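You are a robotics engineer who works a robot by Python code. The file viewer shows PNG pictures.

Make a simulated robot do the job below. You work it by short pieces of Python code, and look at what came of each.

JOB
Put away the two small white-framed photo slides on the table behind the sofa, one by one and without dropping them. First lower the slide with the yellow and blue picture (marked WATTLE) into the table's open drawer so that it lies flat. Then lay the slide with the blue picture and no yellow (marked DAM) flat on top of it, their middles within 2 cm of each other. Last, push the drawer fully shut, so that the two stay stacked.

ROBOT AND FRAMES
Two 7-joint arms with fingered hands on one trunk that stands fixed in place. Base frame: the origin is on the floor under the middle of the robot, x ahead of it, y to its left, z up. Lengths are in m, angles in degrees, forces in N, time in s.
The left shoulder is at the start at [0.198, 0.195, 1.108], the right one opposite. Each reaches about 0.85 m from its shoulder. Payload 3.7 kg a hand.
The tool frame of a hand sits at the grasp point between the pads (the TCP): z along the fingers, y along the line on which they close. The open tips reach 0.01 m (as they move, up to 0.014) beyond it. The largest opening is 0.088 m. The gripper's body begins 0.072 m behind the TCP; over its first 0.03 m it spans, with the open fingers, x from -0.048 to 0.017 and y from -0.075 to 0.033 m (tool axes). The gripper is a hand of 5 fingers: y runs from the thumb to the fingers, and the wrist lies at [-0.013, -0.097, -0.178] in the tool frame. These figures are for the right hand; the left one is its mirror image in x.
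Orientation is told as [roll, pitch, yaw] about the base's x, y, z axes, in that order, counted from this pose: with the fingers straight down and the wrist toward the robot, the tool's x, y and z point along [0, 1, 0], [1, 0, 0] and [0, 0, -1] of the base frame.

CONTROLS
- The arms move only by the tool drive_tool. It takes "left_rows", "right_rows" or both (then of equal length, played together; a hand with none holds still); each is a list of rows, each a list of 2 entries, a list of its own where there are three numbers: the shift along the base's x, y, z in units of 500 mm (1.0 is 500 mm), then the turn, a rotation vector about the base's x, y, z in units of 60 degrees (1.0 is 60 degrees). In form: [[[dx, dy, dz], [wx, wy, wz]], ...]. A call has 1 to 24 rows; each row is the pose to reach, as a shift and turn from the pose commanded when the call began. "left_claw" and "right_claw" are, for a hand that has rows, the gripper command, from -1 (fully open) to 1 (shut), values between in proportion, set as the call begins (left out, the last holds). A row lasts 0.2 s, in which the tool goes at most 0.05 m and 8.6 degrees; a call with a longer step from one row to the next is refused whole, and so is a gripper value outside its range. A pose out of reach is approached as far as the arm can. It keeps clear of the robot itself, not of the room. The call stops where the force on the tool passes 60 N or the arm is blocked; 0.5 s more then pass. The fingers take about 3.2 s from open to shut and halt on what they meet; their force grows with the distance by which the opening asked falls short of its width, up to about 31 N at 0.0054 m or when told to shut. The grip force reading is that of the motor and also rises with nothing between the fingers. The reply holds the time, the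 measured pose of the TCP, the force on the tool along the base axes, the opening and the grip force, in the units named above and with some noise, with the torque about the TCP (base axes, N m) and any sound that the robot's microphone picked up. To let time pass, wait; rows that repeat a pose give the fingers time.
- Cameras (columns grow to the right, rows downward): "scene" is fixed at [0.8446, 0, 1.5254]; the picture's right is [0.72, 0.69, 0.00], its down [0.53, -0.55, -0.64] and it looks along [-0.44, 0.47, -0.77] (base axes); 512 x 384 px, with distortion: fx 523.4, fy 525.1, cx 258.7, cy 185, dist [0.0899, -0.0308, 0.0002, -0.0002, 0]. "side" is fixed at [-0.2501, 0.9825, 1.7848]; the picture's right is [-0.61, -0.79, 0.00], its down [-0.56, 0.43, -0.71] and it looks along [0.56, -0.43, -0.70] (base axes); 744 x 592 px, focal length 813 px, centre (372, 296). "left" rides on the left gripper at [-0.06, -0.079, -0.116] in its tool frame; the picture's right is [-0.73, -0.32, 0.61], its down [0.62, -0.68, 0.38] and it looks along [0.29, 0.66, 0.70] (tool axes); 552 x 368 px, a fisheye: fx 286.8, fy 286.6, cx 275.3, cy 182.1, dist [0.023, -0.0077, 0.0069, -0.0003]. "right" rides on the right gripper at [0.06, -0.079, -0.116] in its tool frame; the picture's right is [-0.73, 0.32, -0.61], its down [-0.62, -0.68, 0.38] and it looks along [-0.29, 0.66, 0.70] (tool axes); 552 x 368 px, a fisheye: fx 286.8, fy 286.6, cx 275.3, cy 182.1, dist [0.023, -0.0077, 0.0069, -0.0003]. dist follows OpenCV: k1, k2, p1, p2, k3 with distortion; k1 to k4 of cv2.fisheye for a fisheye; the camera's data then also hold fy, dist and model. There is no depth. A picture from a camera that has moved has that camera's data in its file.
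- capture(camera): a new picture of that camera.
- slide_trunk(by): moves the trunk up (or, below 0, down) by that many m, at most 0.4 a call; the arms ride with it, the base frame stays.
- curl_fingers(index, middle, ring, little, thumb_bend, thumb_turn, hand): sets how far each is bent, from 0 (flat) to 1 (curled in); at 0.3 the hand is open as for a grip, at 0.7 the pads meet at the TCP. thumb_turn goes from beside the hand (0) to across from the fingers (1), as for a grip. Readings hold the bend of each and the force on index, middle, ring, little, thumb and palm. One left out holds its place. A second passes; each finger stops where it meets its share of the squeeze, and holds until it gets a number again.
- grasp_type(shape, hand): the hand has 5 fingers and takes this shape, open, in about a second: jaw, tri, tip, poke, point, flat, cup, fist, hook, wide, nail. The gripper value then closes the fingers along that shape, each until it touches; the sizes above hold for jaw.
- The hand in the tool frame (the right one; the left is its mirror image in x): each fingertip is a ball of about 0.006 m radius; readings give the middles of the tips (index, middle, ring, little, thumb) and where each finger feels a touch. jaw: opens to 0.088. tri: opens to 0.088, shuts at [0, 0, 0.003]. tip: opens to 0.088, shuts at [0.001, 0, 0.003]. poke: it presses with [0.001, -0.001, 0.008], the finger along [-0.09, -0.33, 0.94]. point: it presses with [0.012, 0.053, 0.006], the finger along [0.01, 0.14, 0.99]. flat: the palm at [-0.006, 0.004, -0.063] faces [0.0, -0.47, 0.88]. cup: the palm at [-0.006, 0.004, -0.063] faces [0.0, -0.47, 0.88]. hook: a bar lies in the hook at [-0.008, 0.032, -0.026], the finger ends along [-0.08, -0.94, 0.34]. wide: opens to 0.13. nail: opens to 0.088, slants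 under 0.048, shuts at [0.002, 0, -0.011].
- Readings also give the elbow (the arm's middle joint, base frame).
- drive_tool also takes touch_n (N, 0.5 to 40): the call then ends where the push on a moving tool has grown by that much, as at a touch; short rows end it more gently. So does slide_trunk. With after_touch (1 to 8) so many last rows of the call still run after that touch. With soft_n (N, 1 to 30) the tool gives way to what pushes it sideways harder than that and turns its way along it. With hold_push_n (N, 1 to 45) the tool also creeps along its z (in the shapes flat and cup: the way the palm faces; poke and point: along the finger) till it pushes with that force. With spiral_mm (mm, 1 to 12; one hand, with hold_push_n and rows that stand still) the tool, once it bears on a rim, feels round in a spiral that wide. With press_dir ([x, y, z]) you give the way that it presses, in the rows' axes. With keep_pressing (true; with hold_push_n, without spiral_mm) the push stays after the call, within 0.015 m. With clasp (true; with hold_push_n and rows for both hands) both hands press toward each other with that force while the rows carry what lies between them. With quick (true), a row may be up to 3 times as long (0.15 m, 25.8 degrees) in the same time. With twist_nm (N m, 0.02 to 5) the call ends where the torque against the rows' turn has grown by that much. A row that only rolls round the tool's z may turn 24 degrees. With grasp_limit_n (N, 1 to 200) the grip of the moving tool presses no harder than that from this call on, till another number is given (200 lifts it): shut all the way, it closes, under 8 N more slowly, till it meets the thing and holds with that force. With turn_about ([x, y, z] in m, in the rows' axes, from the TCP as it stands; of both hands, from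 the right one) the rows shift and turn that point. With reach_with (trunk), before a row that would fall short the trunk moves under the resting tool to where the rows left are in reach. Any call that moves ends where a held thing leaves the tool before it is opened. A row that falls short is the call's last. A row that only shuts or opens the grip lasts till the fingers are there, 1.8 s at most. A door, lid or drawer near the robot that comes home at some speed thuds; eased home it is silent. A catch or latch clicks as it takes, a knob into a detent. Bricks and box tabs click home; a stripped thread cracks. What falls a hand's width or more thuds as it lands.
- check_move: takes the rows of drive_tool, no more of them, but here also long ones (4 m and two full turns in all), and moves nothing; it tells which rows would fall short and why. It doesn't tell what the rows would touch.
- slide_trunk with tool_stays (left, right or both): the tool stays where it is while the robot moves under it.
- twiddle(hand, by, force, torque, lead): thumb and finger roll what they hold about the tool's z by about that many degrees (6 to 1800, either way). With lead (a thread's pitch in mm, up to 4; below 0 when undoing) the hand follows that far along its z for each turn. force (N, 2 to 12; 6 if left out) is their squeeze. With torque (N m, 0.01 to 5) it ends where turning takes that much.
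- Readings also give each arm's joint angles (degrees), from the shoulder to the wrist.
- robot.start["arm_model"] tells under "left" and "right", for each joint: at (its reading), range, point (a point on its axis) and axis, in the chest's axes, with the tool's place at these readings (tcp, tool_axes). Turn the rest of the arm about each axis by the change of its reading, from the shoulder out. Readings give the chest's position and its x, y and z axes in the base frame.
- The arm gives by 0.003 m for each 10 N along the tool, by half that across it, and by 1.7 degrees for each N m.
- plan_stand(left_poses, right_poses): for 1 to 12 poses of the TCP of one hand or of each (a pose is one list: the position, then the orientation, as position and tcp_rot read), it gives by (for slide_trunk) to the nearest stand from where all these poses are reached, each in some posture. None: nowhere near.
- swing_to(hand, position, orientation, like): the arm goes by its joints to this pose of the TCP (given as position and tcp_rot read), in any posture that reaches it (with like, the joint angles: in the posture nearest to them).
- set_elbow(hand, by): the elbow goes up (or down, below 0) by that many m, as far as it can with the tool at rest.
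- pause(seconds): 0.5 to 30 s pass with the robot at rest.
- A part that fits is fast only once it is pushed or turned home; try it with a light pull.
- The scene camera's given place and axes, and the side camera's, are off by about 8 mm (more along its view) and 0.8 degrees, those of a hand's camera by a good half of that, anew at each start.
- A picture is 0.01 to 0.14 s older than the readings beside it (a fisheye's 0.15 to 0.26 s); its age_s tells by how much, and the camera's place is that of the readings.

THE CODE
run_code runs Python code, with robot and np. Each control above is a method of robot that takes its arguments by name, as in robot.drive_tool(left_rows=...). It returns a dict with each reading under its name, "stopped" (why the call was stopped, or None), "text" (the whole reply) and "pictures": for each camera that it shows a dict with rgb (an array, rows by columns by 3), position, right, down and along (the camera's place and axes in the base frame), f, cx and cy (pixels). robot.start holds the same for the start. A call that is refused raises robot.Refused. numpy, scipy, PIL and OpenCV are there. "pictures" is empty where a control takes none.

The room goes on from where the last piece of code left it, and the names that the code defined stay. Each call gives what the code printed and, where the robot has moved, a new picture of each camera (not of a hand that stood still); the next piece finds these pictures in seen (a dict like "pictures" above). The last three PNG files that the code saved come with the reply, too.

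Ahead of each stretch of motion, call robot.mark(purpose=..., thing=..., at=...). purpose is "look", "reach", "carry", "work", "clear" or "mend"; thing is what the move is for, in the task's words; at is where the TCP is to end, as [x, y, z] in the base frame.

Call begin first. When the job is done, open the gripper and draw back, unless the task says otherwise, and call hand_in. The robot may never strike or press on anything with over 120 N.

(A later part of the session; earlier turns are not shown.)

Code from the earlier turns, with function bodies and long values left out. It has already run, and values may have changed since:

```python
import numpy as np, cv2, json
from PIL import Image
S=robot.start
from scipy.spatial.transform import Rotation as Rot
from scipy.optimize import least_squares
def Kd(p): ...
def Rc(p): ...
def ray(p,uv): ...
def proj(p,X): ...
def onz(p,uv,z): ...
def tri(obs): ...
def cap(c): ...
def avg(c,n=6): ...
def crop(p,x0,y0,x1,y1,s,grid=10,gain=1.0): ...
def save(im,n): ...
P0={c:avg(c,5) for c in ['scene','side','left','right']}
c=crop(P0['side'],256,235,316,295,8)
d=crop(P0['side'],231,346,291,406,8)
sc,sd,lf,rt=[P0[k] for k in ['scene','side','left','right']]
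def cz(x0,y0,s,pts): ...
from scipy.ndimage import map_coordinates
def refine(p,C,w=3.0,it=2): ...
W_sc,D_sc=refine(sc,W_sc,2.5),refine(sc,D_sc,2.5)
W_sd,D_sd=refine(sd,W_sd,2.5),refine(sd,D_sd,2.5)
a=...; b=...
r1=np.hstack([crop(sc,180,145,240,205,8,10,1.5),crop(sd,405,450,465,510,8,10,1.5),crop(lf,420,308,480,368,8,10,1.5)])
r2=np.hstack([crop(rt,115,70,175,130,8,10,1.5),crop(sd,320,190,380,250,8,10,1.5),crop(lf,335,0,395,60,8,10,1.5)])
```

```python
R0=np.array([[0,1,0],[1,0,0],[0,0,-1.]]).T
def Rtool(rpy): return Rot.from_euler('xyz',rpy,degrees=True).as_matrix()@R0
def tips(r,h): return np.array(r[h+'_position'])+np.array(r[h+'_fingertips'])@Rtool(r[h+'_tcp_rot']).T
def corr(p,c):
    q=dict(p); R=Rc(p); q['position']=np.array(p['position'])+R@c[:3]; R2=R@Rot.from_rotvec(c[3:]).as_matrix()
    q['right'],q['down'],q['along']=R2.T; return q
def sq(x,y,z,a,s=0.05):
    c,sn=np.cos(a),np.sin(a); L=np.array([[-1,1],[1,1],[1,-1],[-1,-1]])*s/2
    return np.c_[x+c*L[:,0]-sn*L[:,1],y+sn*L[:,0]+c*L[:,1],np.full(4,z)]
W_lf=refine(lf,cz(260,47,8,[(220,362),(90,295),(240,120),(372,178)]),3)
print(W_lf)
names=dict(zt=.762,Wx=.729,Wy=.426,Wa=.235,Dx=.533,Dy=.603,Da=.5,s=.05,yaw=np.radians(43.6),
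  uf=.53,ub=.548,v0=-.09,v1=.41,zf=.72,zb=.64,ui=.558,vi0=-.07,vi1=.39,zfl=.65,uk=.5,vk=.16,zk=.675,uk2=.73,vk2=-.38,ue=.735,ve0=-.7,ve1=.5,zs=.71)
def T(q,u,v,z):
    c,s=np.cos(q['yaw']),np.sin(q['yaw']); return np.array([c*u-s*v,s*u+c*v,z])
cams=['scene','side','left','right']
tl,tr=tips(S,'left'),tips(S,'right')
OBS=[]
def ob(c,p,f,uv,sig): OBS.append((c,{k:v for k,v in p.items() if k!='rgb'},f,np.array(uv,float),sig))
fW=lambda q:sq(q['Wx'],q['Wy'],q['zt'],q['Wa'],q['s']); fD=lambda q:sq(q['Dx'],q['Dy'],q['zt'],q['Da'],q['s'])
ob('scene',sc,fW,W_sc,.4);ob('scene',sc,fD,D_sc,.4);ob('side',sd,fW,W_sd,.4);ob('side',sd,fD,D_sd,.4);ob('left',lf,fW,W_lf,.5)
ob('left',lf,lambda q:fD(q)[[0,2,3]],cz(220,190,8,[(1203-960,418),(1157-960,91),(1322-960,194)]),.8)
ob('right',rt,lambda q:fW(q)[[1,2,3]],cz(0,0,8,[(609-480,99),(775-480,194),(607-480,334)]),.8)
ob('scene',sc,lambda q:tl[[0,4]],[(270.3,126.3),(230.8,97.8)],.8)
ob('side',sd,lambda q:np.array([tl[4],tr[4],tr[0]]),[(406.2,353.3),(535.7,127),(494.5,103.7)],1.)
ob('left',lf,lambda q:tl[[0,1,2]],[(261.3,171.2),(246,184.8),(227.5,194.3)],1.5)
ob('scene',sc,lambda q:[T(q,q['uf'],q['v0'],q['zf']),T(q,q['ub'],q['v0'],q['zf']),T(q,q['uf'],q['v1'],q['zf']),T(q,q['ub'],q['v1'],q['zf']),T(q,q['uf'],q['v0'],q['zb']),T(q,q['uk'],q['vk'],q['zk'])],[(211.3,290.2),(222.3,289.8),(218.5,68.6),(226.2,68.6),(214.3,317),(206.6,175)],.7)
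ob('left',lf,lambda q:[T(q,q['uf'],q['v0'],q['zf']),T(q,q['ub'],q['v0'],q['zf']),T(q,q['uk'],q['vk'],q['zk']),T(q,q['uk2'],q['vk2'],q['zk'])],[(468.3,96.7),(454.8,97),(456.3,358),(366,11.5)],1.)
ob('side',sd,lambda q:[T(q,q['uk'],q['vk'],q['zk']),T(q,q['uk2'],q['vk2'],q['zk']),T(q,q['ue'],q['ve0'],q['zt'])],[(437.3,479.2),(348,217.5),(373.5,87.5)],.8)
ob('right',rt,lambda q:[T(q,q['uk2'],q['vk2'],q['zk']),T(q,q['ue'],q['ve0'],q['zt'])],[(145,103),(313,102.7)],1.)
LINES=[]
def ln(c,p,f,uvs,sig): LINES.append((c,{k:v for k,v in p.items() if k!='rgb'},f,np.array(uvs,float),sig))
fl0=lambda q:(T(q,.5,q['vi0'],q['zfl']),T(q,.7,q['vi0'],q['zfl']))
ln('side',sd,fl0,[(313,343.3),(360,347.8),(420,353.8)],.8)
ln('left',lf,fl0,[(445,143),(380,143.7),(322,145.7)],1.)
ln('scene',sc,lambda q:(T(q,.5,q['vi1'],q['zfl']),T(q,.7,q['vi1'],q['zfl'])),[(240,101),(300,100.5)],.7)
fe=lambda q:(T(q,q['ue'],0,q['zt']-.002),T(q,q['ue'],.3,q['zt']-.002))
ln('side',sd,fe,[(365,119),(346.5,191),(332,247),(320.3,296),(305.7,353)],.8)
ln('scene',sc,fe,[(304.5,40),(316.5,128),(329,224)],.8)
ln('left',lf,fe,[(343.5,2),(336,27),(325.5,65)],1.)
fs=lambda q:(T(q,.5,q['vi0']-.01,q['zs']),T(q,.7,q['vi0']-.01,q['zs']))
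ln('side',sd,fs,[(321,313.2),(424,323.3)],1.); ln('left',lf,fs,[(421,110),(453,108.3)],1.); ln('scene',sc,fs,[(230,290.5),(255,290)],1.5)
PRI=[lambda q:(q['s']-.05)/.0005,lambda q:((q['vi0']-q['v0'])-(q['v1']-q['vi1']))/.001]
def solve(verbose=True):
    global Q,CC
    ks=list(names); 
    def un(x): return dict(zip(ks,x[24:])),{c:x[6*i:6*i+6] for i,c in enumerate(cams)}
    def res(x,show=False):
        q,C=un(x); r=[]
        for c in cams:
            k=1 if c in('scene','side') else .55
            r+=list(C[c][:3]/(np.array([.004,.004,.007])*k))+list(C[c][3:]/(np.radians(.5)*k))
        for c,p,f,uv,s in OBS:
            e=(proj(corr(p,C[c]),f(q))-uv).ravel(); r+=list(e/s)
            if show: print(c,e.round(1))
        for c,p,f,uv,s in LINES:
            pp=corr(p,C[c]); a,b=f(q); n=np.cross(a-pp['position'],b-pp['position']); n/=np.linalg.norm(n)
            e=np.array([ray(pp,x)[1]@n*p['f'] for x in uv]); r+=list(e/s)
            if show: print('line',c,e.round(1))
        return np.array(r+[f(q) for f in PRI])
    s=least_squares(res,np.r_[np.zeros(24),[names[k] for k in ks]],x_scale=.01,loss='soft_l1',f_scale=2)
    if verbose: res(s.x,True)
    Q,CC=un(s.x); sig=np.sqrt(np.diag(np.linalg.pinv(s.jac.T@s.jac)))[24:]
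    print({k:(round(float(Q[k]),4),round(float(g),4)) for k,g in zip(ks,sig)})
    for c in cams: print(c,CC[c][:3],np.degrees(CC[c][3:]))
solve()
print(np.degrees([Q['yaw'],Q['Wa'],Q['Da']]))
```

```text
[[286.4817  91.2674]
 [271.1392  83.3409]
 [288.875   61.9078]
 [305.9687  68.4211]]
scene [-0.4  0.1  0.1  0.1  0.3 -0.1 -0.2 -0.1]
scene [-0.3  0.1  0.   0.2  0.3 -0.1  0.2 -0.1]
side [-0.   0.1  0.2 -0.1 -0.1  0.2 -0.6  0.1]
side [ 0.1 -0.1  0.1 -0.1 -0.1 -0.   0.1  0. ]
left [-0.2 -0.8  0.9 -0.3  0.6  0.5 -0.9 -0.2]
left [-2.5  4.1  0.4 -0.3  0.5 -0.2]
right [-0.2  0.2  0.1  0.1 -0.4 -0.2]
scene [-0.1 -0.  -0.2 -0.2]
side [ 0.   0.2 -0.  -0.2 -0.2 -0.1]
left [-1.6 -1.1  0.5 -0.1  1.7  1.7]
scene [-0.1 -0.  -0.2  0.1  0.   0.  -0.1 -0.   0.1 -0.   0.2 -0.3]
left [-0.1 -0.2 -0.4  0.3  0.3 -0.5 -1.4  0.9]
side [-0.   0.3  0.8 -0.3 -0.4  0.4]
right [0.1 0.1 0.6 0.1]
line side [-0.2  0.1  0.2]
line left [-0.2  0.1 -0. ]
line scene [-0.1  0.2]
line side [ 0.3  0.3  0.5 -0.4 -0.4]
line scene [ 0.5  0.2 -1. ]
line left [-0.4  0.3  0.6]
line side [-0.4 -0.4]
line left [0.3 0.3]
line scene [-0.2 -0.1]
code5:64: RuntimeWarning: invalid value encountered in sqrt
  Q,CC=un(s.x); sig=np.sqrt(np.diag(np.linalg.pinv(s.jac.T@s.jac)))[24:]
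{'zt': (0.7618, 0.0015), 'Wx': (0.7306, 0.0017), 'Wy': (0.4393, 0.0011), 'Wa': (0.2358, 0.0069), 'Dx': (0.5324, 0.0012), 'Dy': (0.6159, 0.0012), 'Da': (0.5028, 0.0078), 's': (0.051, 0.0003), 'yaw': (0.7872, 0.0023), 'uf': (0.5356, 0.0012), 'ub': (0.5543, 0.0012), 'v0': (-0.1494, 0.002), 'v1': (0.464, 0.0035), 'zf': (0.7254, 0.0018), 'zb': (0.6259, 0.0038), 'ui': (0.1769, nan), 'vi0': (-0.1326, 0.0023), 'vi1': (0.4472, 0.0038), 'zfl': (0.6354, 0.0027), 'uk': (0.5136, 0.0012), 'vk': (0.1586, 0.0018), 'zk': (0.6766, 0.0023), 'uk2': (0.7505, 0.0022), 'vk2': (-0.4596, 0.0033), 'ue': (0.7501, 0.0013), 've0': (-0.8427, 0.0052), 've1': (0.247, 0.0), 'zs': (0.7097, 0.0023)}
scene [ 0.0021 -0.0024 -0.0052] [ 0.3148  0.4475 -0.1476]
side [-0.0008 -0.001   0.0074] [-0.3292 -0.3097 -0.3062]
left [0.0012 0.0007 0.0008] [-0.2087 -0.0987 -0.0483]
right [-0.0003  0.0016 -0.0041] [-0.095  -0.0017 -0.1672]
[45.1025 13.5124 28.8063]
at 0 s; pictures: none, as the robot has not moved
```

```python
names.pop('ui');names.pop('ve1')
def UV(X):
    c,s=np.cos(Q['yaw']),np.sin(Q['yaw']); X=np.array(X); return np.array([c*X[0]+s*X[1],-s*X[0]+c*X[1],X[2]])
scc,sdc=corr(sc,CC['scene']),corr(sd,CC['side'])
print('W',UV([Q['Wx'],Q['Wy'],0]),'D',UV([Q['Dx'],Q['Dy'],0]))
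for n,a,b in [('glass top',(370.5,96),(205,414)),('kb corner',(416,233),(228,312)),('kb2',(400,170),(204,380)),('mon top',(474,125),(76,266)),('box top',(499,258),(205,211))]:
    X,e=tri([(scc,a),(sdc,b)]); print(n,X,UV(X),np.round(e,4))
print('box foot',onz(sdc,(215,261),.76),UV(onz(sdc,(215,261),.76)))
from scipy.interpolate import CubicSpline
from scipy.spatial.transform import Slerp
LAST=S
def pose(r=None):
    r=r or LAST; return np.array(r['left_position'],float),np.array(r['left_tcp_rot'],float)
def bez(P,t):
    P=[np.array(p,float) for p in P]
    while len(P)>1: P=[(1-t)*a+t*b for a,b in zip(P[:-1],P[1:])]
    return P[0]
def ease(n):
    t=np.arange(1,n+1)/n; return t*t*(3-2*t)
def rows_to(ctrl,rpy,n,start=None,turn=(0,1)):
    p0,r0=start or pose(); P=[p0]+list(ctrl)
    tt=np.linspace(0,1,400); C=np.array([bez(P,t) for t in tt]); L=np.r_[0,np.cumsum(np.linalg.norm(np.diff(C,axis=0),axis=1))]
    w=(Rot.from_euler('xyz',rpy,degrees=True)*Rot.from_euler('xyz',r0,degrees=True).inv()).as_rotvec(degrees=True) if rpy is not None else np.zeros(3)
    rows=[]
    for s in ease(n):
        p=bez(P,np.interp(s*L[-1],L,tt)); k=np.clip((s-turn[0])/(turn[1]-turn[0]),0,1)
        rows.append([((p-p0)/.5).tolist(),(w*k/60).tolist()])
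    return rows
def show(r):
    global LAST
    LAST=r
    print('\n'.join(l for l in r['text'].split('\n') if not l.startswith(('right_','chest axes'))))
    print('stopped:',r['stopped'])
PW=np.array([Q['Wx'],Q['Wy'],.765]);PD=np.array([Q['Dx'],Q['Dy'],.765]);PP=T(Q,.665,0.0,.64)
print(PP)
print(robot.plan_stand(left_poses=[list(PW)+[0,0,13.5],list(PD)+[0,0,28.8],list(PP)+[0,0,40],list(T(Q,.48,.158,.68))+[0,-30,45],list(T(Q,.745,.158,.68))+[0,-30,45]])['text'])
rows=rows_to([PW+[-.06,0.008,.14],PW+[0,0,.04]],[0,0,13.5],14)
print(robot.check_move(left_rows=rows)['text'])
p0,r0=pose()
seq=[(PW+[0,0,.04],13.5),(PW,13.5),(PW+[0,0,.05],13.5),(PP+[0,0,.17],40),(PP,40),(PP+[0,0,.17],40),(PD+[0,0,.04],28.8),(PD,28.8),(PP+[0,0,.17],40),(PP,40)]
print(robot.check_move(left_rows=[[((p-p0)/.5).tolist(),[0,0,y/60]] for p,y in seq])['text'])
```

```text
W [ 0.8269 -0.2074  0.    ] D [0.8121 0.0576 0.    ]
glass top [0.453  0.747  0.8493] [0.8489 0.2064 0.8493] [0.0002 0.0002]
kb corner [0.682  0.5882 0.7679] [ 0.8981 -0.0679  0.7679] [0.0005 0.0005]
kb2 [0.5765 0.6952 0.7663] [0.8994 0.0823 0.7663] [0.0011 0.0011]
mon top [0.6892 0.766  0.9393] [1.0291 0.0524 0.9393] [0.0494 0.0494]
box top [0.8145 0.5422 0.8838] [ 0.959  -0.1943  0.8838] [0.0006 0.0006]
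box foot [0.819  0.5384 0.76  ] [ 0.9595 -0.2001  0.76  ]
[0.4694 0.4711 0.64  ]
by: 0.0
every row is in reach
left fingertips at the last pose, as now bent (base frame): [[0.78, 0.446, 0.803], [0.777, 0.46, 0.802], [0.774, 0.473, 0.805], [0.769, 0.485, 0.821], [0.682, 0.428, 0.804]]
every row is in reach
left fingertips at the last pose, as now bent (base frame): [[0.51, 0.499, 0.638], [0.502, 0.51, 0.637], [0.493, 0.521, 0.64], [0.483, 0.529, 0.656], [0.431, 0.439, 0.639]]
at 0 s; pictures: scene, side
```

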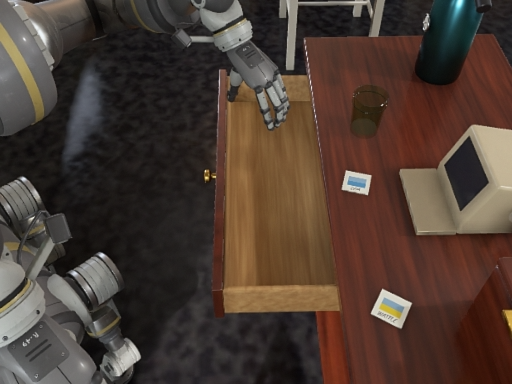

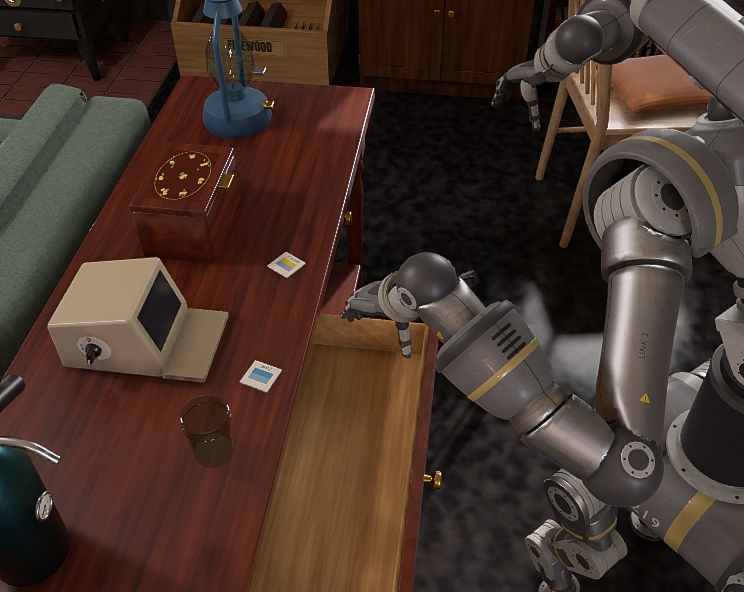

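```python
tgt=np.array([Q['Wx'],Q['Wy'],.790])
robot.mark(purpose="reach",thing="the slide marked WATTLE",at=[float(Q['Wx']),float(Q['Wy']),0.762])
show(robot.grasp_type(shape='nail',hand='left'))
rows=rows_to([tgt+[-.06,0.008,.13],tgt],[0,0,13.5],15)
r=robot.drive_tool(left_rows=rows,left_claw=1-0.060/0.044); show(r)
P1={c:avg(c,4) for c in ['scene','side','left']}
save(crop(P1['left'],170,140,400,368,5,10,1.2),'l.png')
```

```text
time: 0.9
left_position: [0.3705, 0.4914, 0.9249]
left_tcp_rot: [0.0, 0.0, 0.0]
left_wrist_force: [0.8, -0.8, -0.9]
left_ft_torque: [0.03, 0.02, 0.02]
left_gripper_width: 0.088
left_grip_force: 0.1
left_shape: nail
left_bend: [0.3, 0.9, 0.92, 0.92, 0.33, 0.97]
left_finger forces: [0.1, 0.0, 0.1, 0.1, 0.0, 0.0]
left_fingertips: [[-0.0009, 0.0487, 0.0019], [0.008, -0.0028, -0.0356], [0.0208, -0.0062, -0.0419], [0.0306, -0.0072, -0.0471], [-0.0001, -0.0505, 0.0013]]
left_joint angles: [-27.1, 40.0, 80.6, 131.5, 84.3, -78.9, -8.2]
left_elbow: [0.0011, 0.4324, 0.9751]
trunk travel left (down, up): [-0.133, 0.283]
chest position: [0.1792, 0.0003, 1.1178]
stopped: None
time: 4.4
left_position: [0.7309, 0.4386, 0.7893]
left_tcp_rot: [-0.1, 0.2, 13.4]
left_wrist_force: [-0.3, 0.1, 0.1]
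left_ft_torque: [-0.01, -0.01, -0.04]
left_gripper_width: 0.0605
left_grip_force: 0.1
left_shape: nail
left_bend: [0.45, 0.93, 0.95, 0.96, 0.38, 1.0]
left_finger forces: [0.0, 0.0, 0.0, 0.1, 0.1, 0.1]
left_fingertips: [[-0.0011, 0.036, -0.0031], [0.0081, -0.0024, -0.0384], [0.0211, -0.0058, -0.0466], [0.0296, -0.0072, -0.0512], [-0.0002, -0.0362, -0.004]]
left_joint angles: [-45.8, 119.3, 42.6, 84.0, 64.3, -28.9, 59.3]
left_elbow: [0.3776, 0.4739, 1.1326]
left joints allow a turn about the tool's z of: [10.0, -110.0]
trunk travel left (down, up): [-0.133, 0.283]
chest position: [0.1802, -0.001, 1.1186]
stopped: None
at 4 s; pictures: scene, left, side, l.png
```

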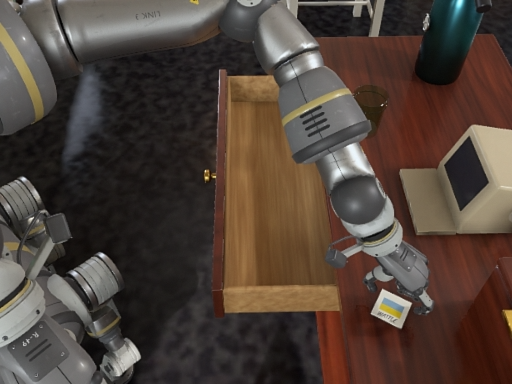

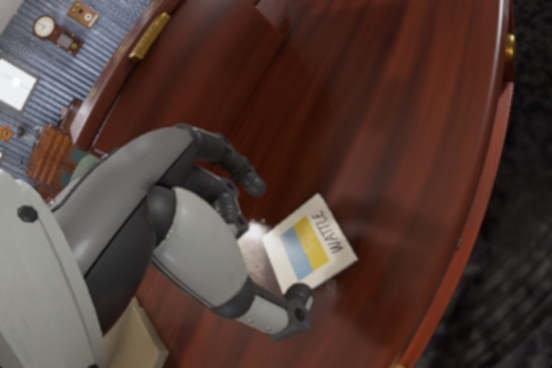

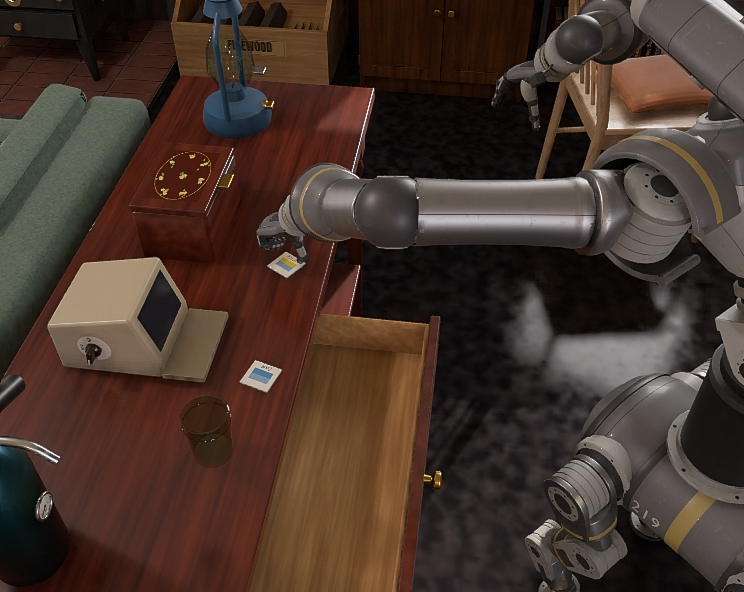

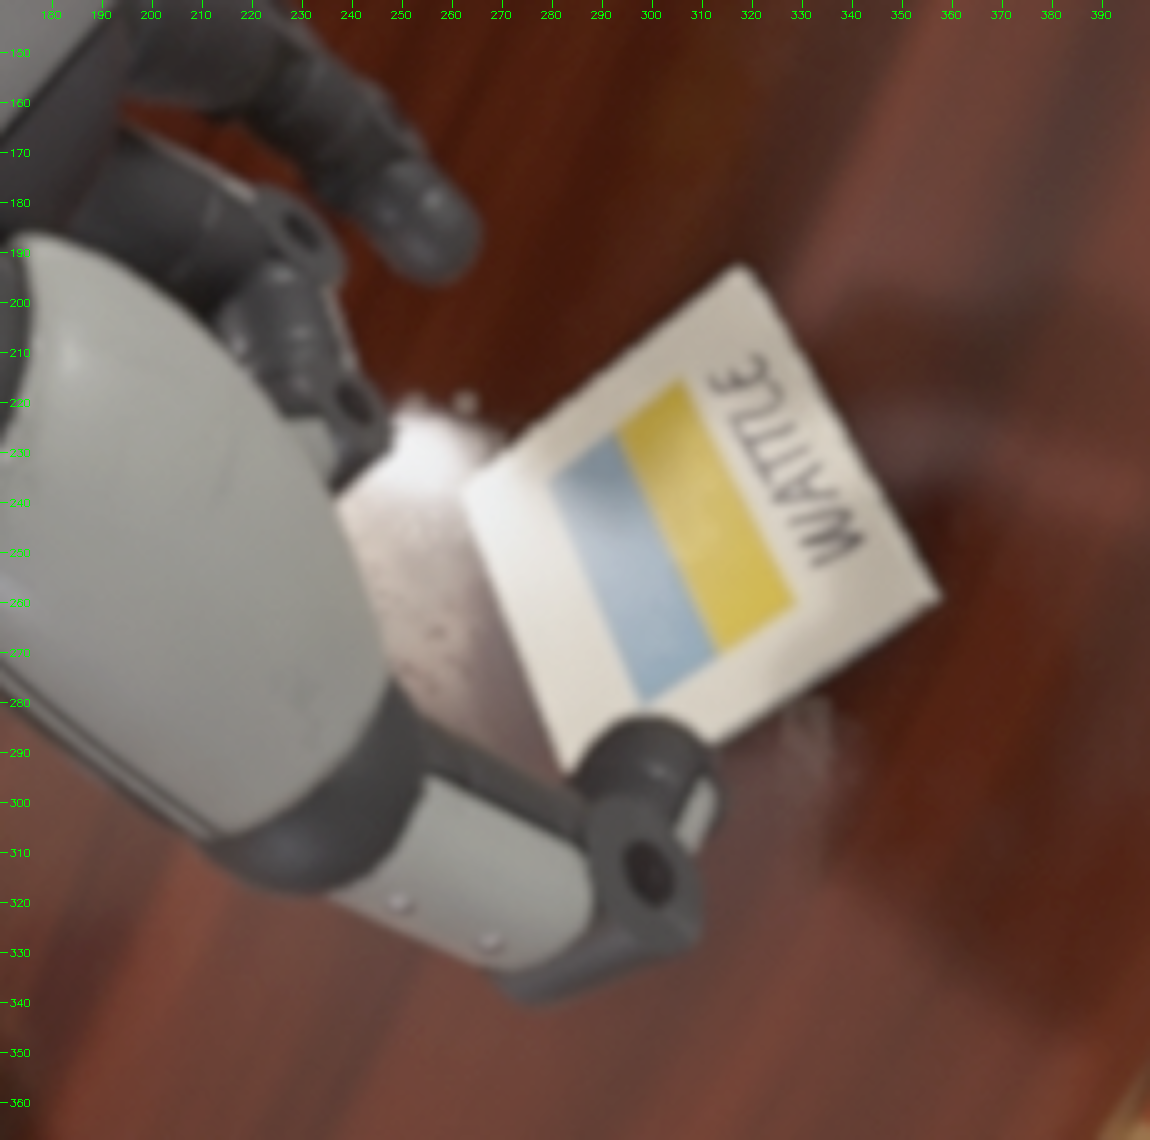

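```python
r1=LAST
l1=P1['left']; print(l1['position'],l1['along'])
pred=proj(corr(l1,CC['left']),fW(Q)); print(pred)
print(proj(corr(l1,CC['left']),tips(r1,'left')[[0,4]]))
print(proj(corr(P1['scene'],CC['scene']),tips(r1,'left')[[0,4]]),proj(corr(P1['side'],CC['side']),tips(r1,'left')[[0,4]]))
P1['right']=avg('right',4)
print(proj(corr(P1['right'],CC['right']),tips(r1,'left')[[0,4]]))
save(np.hstack([crop(P1['scene'],355,255,445,345,8,10,1.4),crop(P1['side'],240,200,330,290,8,10,1.4)]),'a.png')
save(crop(P1['right'],0,0,120,80,8,10,1.2),'b.png')
rr=robot.capture(camera='left'); print([k for k in rr])
```

```text
[0.6699 0.3639 0.9063] [ 0.5704  0.4321 -0.6985]
[[289.1845 304.9503]
 [262.8677 237.0221]
 [321.4429 190.8054]
 [361.1628 258.562 ]]
[[257.8015 184.1384]
 [301.2825 295.6104]]
[[417.0676 310.5538]
 [372.7009 287.9731]] [[271.0546 242.9699]
 [299.4155 259.5784]]
[[32.1369  0.3447]
 [-1.0795 22.5542]]
['stopped', 'text', 'taken', 'pictures']
at 4 s; pictures: a.png, b.png
```

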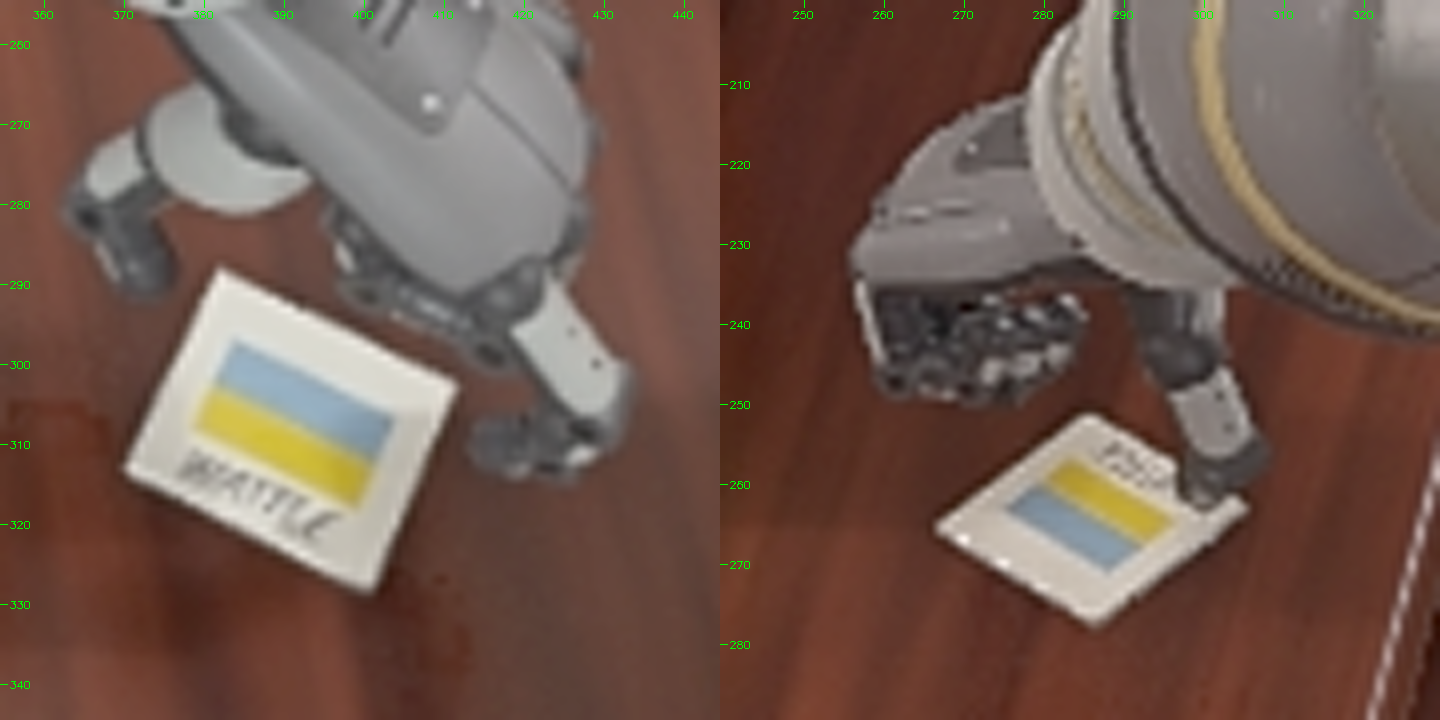

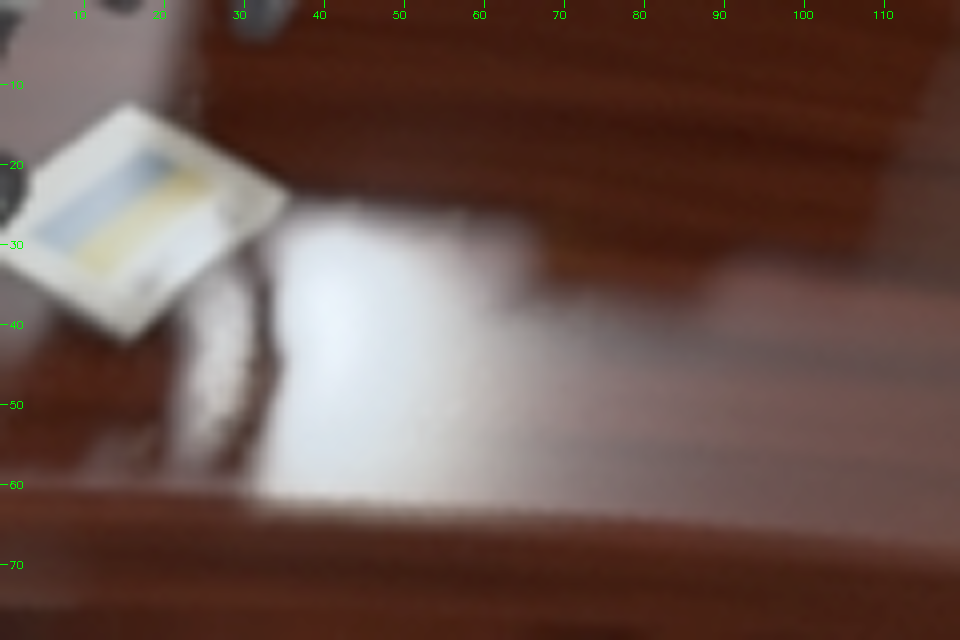

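```python
ob('left',l1,lambda q:fW(q)[[1,2,3]],cz(170,140,5,[(459,486),(741,260),(945,598)]),1.0)
t1=tips(r1,'left')
ob('left',l1,lambda q:t1[[0,4]],cz(170,140,5,[(433,237),(650,781)]),1.2)
ob('scene',P1['scene'],lambda q:t1[[0,4]],[(417,310.3),(372.5,288.2)],.6)
ob('side',P1['side'],lambda q:t1[[4]],[(299.7,259.7)],.8)
solve()
print(np.degrees([Q['yaw'],Q['Wa'],Q['Da']]))
p,rp=pose(r1); Rt=Rtool(rp)
lc=corr(l1,CC['left'])
uv=cz(170,140,5,[(459,486),(741,260),(945,598)])
for z in (.758,.760,.762,.764):
    X=np.array([onz(lc,x,z) for x in uv]); c=(X[0]+X[2])/2
    print(z,c,(c-p)@Rt,np.linalg.norm(X[0]-X[1]),np.linalg.norm(X[2]-X[1]),np.degrees(np.arctan2(*(X[1]-X[2])[[1,0]])))
print(t1[[0,4]].mean(0))
```

```text
scene [-0.4  0.   0.1  0.1  0.3 -0.2 -0.1 -0.1]
scene [-0.2  0.1  0.   0.2  0.3 -0.1  0.2 -0.1]
side [-0.   0.1  0.2 -0.1 -0.2  0.2 -0.6  0. ]
side [ 0.1 -0.1  0.1 -0.1 -0.1 -0.   0.1 -0. ]
left [-0.3 -0.7  0.9 -0.3  0.6  0.5 -1.  -0.1]
left [-2.5  4.   0.4 -0.3  0.4 -0.2]
right [-0.2  0.3  0.1  0.1 -0.3 -0.2]
scene [-0.1  0.1 -0.1 -0.1]
side [ 0.   0.3  0.1 -0.1 -0.1  0. ]
left [-2.4 -0.4 -0.2  0.5  1.1  2.2]
scene [-0.2 -0.  -0.3  0.1  0.1  0.  -0.1 -0.  -0.   0.   0.1 -0.2]
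left [-0.2 -0.2 -0.5  0.3 -0.  -0.5 -1.3  0.8]
side [ 0.2  0.3  0.7 -0.3 -0.4  0.4]
right [0.1 0.1 0.6 0.1]
left [-0.   0.5  1.6 -0.2 -0.1 -0.2]
left [ 0.7 -2.  -0.2  0.2]
scene [-0.2  0.4 -0.  -0.1]
side [-0.1 -0. ]
line side [-0.2  0.1  0.2]
line left [-0.2  0.1 -0. ]
line scene [-0.1  0.1]
line side [ 0.3  0.3  0.5 -0.3 -0.3]
line scene [ 0.5  0.2 -1. ]
line left [-0.5  0.3  0.5]
line side [-0.4 -0.4]
line left [0.3 0.3]
line scene [-0.1 -0.1]
{'zt': (0.7621, 0.0009), 'Wx': (0.7308, 0.0005), 'Wy': (0.4398, 0.0006), 'Wa': (0.2375, 0.006), 'Dx': (0.5324, 0.0006), 'Dy': (0.6162, 0.0008), 'Da': (0.5034, 0.0078), 's': (0.051, 0.0003), 'yaw': (0.7879, 0.0021), 'uf': (0.5357, 0.001), 'ub': (0.5544, 0.0011), 'v0': (-0.1499, 0.0017), 'v1': (0.464, 0.0032), 'zf': (0.7254, 0.0014), 'zb': (0.6259, 0.0034), 'vi0': (-0.133, 0.002), 'vi1': (0.4471, 0.0036), 'zfl': (0.6355, 0.0022), 'uk': (0.5135, 0.0011), 'vk': (0.1581, 0.0017), 'zk': (0.6766, 0.0018), 'uk2': (0.751, 0.0018), 'vk2': (-0.4602, 0.0028), 'ue': (0.7502, 0.0009), 've0': (-0.8433, 0.0044), 'zs': (0.7099, 0.0019)}
scene [ 0.0022 -0.0023 -0.0057] [ 0.3296  0.448  -0.2108]
side [ 0.0002 -0.0011  0.0068] [-0.3265 -0.3588 -0.3096]
left [ 0.0025 -0.     -0.0001] [-0.3105 -0.314  -0.0492]
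right [-0.0002  0.0014 -0.0043] [-0.0637 -0.0025 -0.1571]
[45.1421 13.6072 28.8455]
0.758 [0.7327 0.4419 0.758 ] [0.0029 0.0026 0.0313] 0.05133991252240717 0.05333659186833473 14.662147122007466
0.76 [0.7318 0.4408 0.76  ] [0.002  0.0015 0.0293] 0.050640995203528744 0.052610492699964276 14.662147122007479
0.762 [0.731  0.4398 0.762 ] [0.0012 0.0004 0.0273] 0.049942077884650285 0.05188439353159382 14.662147122007491
0.764 [0.7301 0.4387 0.764 ] [ 0.0003 -0.0007  0.0253] 0.049243160565771854 0.05115829436322347 14.662147122007472
[0.731  0.438  0.7929]
at 4 s; pictures: none, as the robot has not moved
```

```python
def claw(w): return float(1-w/0.044)
Z=[[0,0,0],[0,0,0]]
tgt=np.array([0.7307,0.4403,0.7665])
rows=rows_to([tgt],[0,0,13.8],4)
r=robot.drive_tool(left_rows=rows,left_claw=claw(0.054)); show(r)
r=robot.drive_tool(left_rows=[Z]*4,hold_push_n=3); show(r)
P2={c:avg(c,4) for c in ['scene','left','right']}
save(crop(P2['left'],210,150,350,330,6,10,1.2),'l.png')
save(np.hstack([crop(P2['scene'],355,265,435,345,8,10,1.4),crop(P2['right'],0,0,80,80,8,10,1.2)]),'a.png')
```

```text
time: 5.7
left_position: [0.7309, 0.4392, 0.7666]
left_tcp_rot: [0.1, -0.3, 13.8]
left_wrist_force: [0.4, 0.1, -0.6]
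left_ft_torque: [0.02, 0.0, 0.02]
left_gripper_width: 0.0519
left_grip_force: 0.0
left_shape: nail
left_bend: [0.51, 0.93, 0.95, 0.96, 0.38, 1.0]
left_finger forces: [0.0, 0.0, 0.1, 0.1, 0.0, 0.0]
left_fingertips: [[-0.0002, 0.0325, -0.0077], [0.0084, -0.004, -0.0406], [0.0211, -0.0058, -0.0466], [0.0311, -0.0068, -0.0529], [0.0002, -0.032, -0.0088]]
left_joint angles: [-49.5, 120.3, 43.2, 82.4, 59.5, -26.9, 64.5]
left_elbow: [0.3821, 0.4718, 1.1225]
left joints allow a turn about the tool's z of: [10.0, -110.0]
trunk travel left (down, up): [-0.133, 0.283]
chest position: [0.1803, -0.001, 1.1186]
stopped: None
time: 6.9
left_position: [0.7317, 0.4406, 0.7602]
left_tcp_rot: [0.1, -0.3, 13.9]
left_wrist_force: [-0.8, -0.7, -0.2]
left_mean force: [-0.14, -0.1, 0.13]
left_ft_torque: [0.0, 0.01, 0.01]
left_gripper_width: 0.0542
left_grip_force: 0.0
left_shape: nail
left_bend: [0.5, 0.93, 0.95, 0.96, 0.38, 1.0]
left_finger forces: [0.1, 0.0, 0.0, 0.0, 0.0, 0.0]
left_fingertips: [[0.0004, 0.0331, -0.0073], [0.0084, -0.004, -0.0406], [0.0211, -0.0058, -0.0466], [0.0311, -0.0068, -0.0529], [-0.0003, -0.0344, -0.0079]]
left_joint angles: [-50.5, 120.7, 43.3, 81.9, 58.8, -26.4, 65.3]
left_elbow: [0.3887, 0.4707, 1.1192]
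left joints allow a turn about the tool's z of: [10.0, -100.0]
trunk travel left (down, up): [-0.133, 0.283]
chest position: [0.1803, -0.001, 1.1186]
stopped: None
at 7 s; pictures: scene, left, side, l.png, a.png
```

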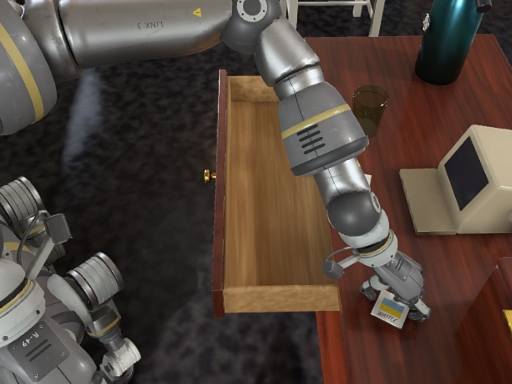

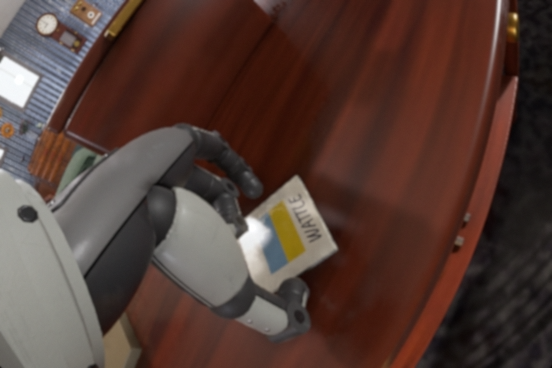

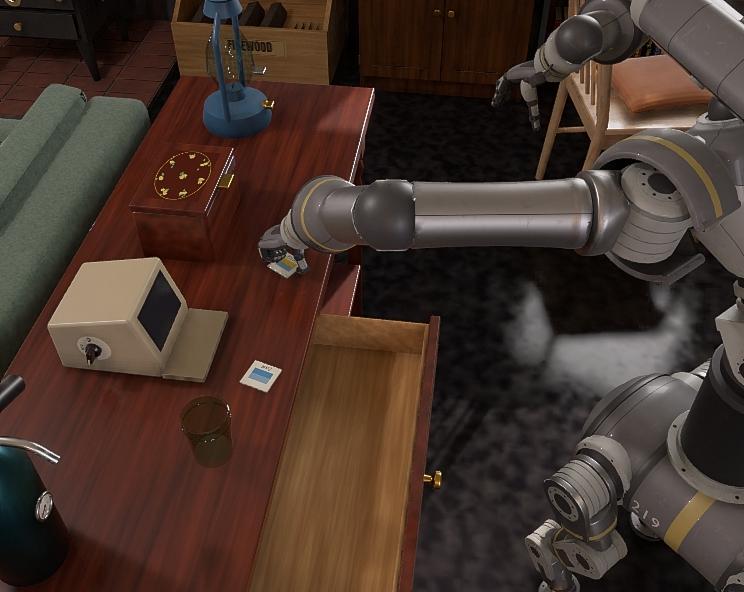

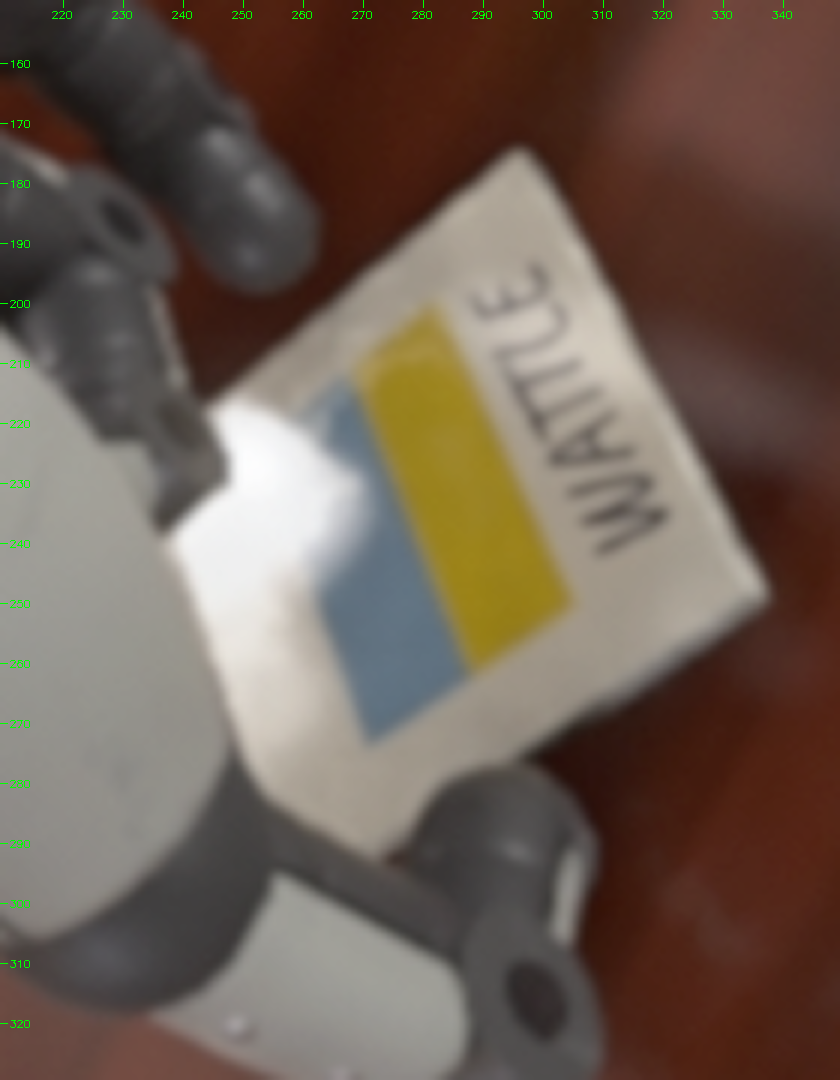

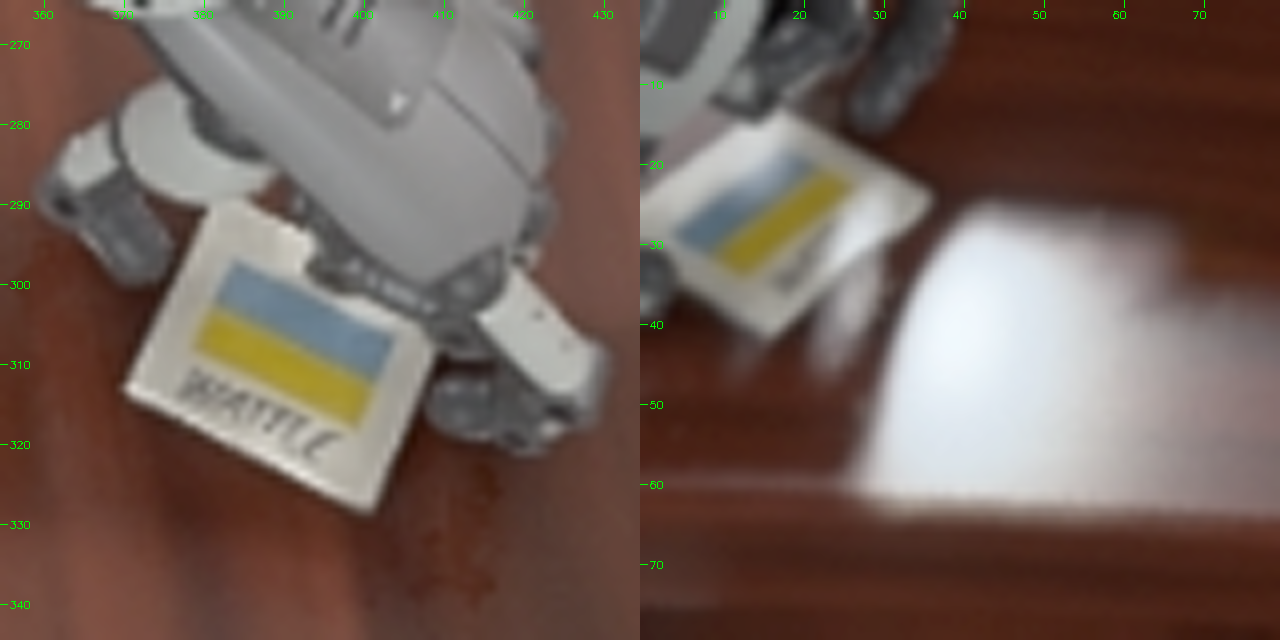

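```python
r=robot.drive_tool(left_rows=[Z]*8,left_claw=claw(0.0505),hold_push_n=3,grasp_limit_n=5); show(r)
P2={c:avg(c,4) for c in ['scene','left','right']}
save(crop(P2['left'],210,150,350,330,6,10,1.2),'l.png')
save(np.hstack([crop(P2['scene'],355,265,435,345,8,10,1.4),crop(P2['right'],0,0,80,80,8,10,1.2)]),'a.png')
```

```text
time: 8.7
left_position: [0.7308, 0.4409, 0.7577]
left_tcp_rot: [0.1, -0.3, 13.9]
left_wrist_force: [-1.0, 1.0, 4.3]
left_mean force: [-0.26, -0.09, 1.35]
left_ft_torque: [-0.03, 0.0, -0.02]
left_gripper_width: 0.0497
left_grip_force: 0.0
left_shape: nail
left_bend: [0.53, 0.93, 0.95, 0.96, 0.38, 1.0]
left_finger forces: [1.8, 0.1, 0.0, 0.0, 2.2, 0.0]
left_fingertips: [[0.0004, 0.0308, -0.0099], [0.0069, -0.0032, -0.0404], [0.0208, -0.0048, -0.0454], [0.0296, -0.007, -0.052], [-0.0004, -0.0324, -0.0099]]
left_touch: [[-0.0029, 0.0298, -0.0028], -, -, -, [0.0034, -0.0292, -0.0031]]
left_joint angles: [-51.3, 121.0, 43.4, 81.4, 58.2, -25.9, 66.0]
left_elbow: [0.3862, 0.469, 1.1163]
left joints allow a turn about the tool's z of: [10.0, -100.0]
trunk travel left (down, up): [-0.133, 0.283]
chest position: [0.1799, -0.0012, 1.1187]
stopped: None
at 9 s; pictures: scene, left, side, l.png, a.png
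```

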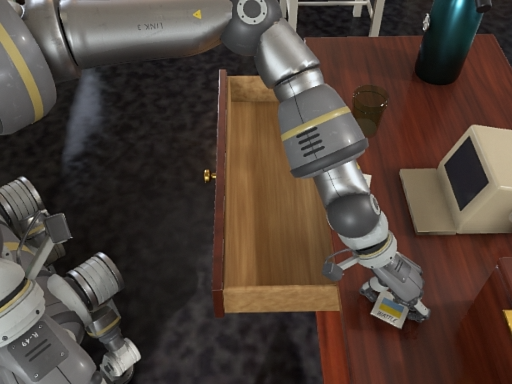

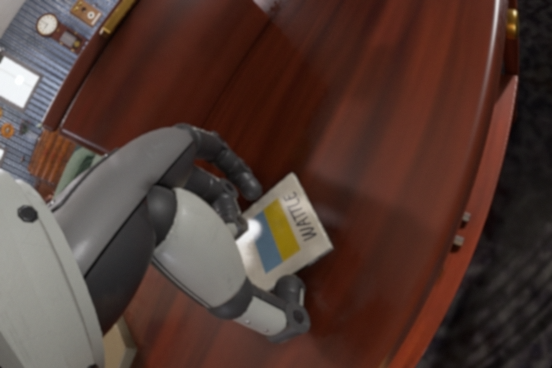

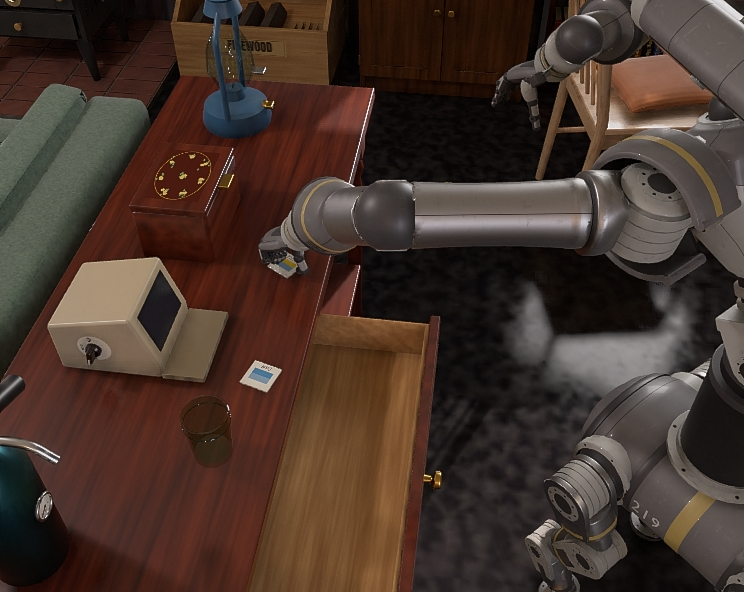

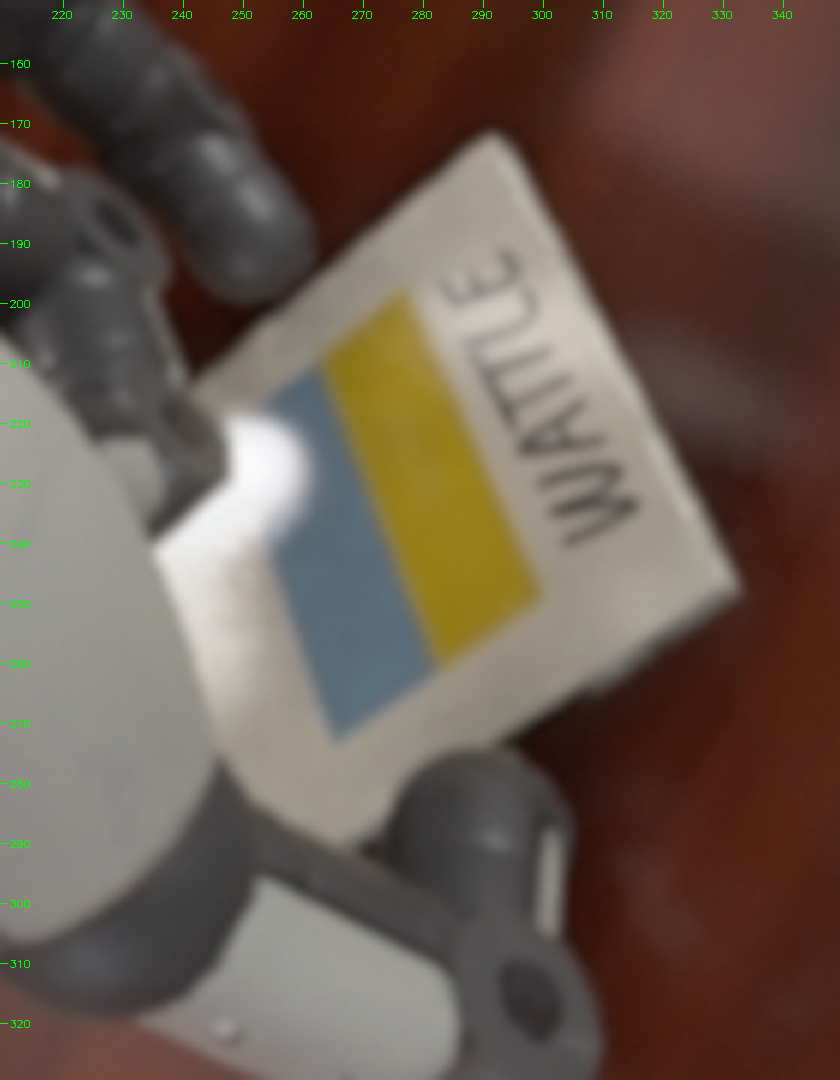

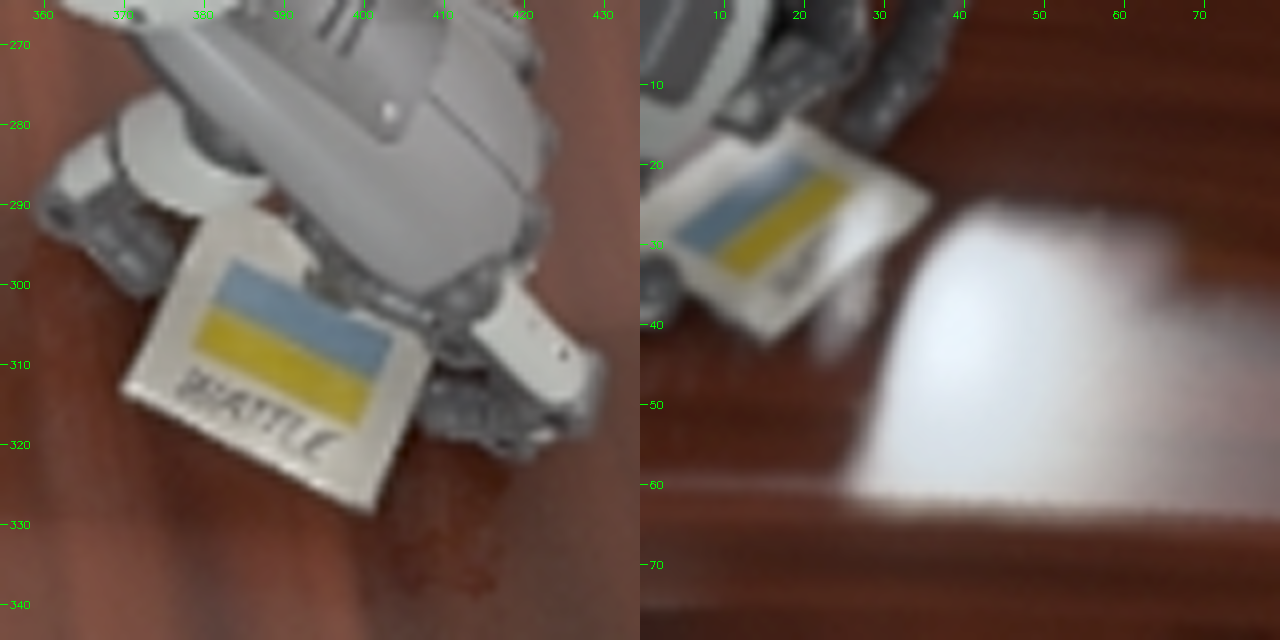

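```python
r=robot.drive_tool(left_rows=[Z]*3,left_claw=1,hold_push_n=3,grasp_limit_n=5); show(r)
rG=r
P3={c:avg(c,4) for c in ['scene','left','right']}
save(crop(P3['left'],210,150,350,330,6,10,1.2),'l.png')
save(np.hstack([crop(P3['scene'],355,265,435,345,8,10,1.4),crop(P3['right'],0,0,80,80,8,10,1.2)]),'a.png')
```

```text
time: 10.2
left_position: [0.7309, 0.4399, 0.7573]
left_tcp_rot: [0.1, -0.3, 13.9]
left_wrist_force: [-1.1, -0.1, 2.7]
left_mean force: [-0.81, -0.07, 2.39]
left_ft_torque: [-0.03, 0.03, 0.02]
left_gripper_width: 0.044
left_grip_force: 5.2
left_shape: nail
left_bend: [0.56, 0.98, 0.99, 1.0, 0.38, 1.0]
left_finger forces: [5.2, 0.1, 0.1, 0.0, 6.2, 0.0]
left_fingertips: [[-0.0014, 0.0293, -0.0101], [0.007, -0.0035, -0.0458], [0.022, -0.0058, -0.0516], [0.0298, -0.0071, -0.0563], [-0.0008, -0.0285, -0.0106]]
left_touch: [[0.0028, 0.026, -0.0056], -, -, -, [0.0017, -0.0243, -0.0054]]
left_joint angles: [-51.3, 121.0, 43.4, 81.4, 58.0, -25.9, 66.2]
left_elbow: [0.3862, 0.469, 1.1163]
left joints allow a turn about the tool's z of: [10.0, -100.0]
trunk travel left (down, up): [-0.133, 0.283]
chest position: [0.18, -0.0011, 1.1186]
stopped: None
at 10 s; pictures: scene, left, side, l.png, a.png
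```

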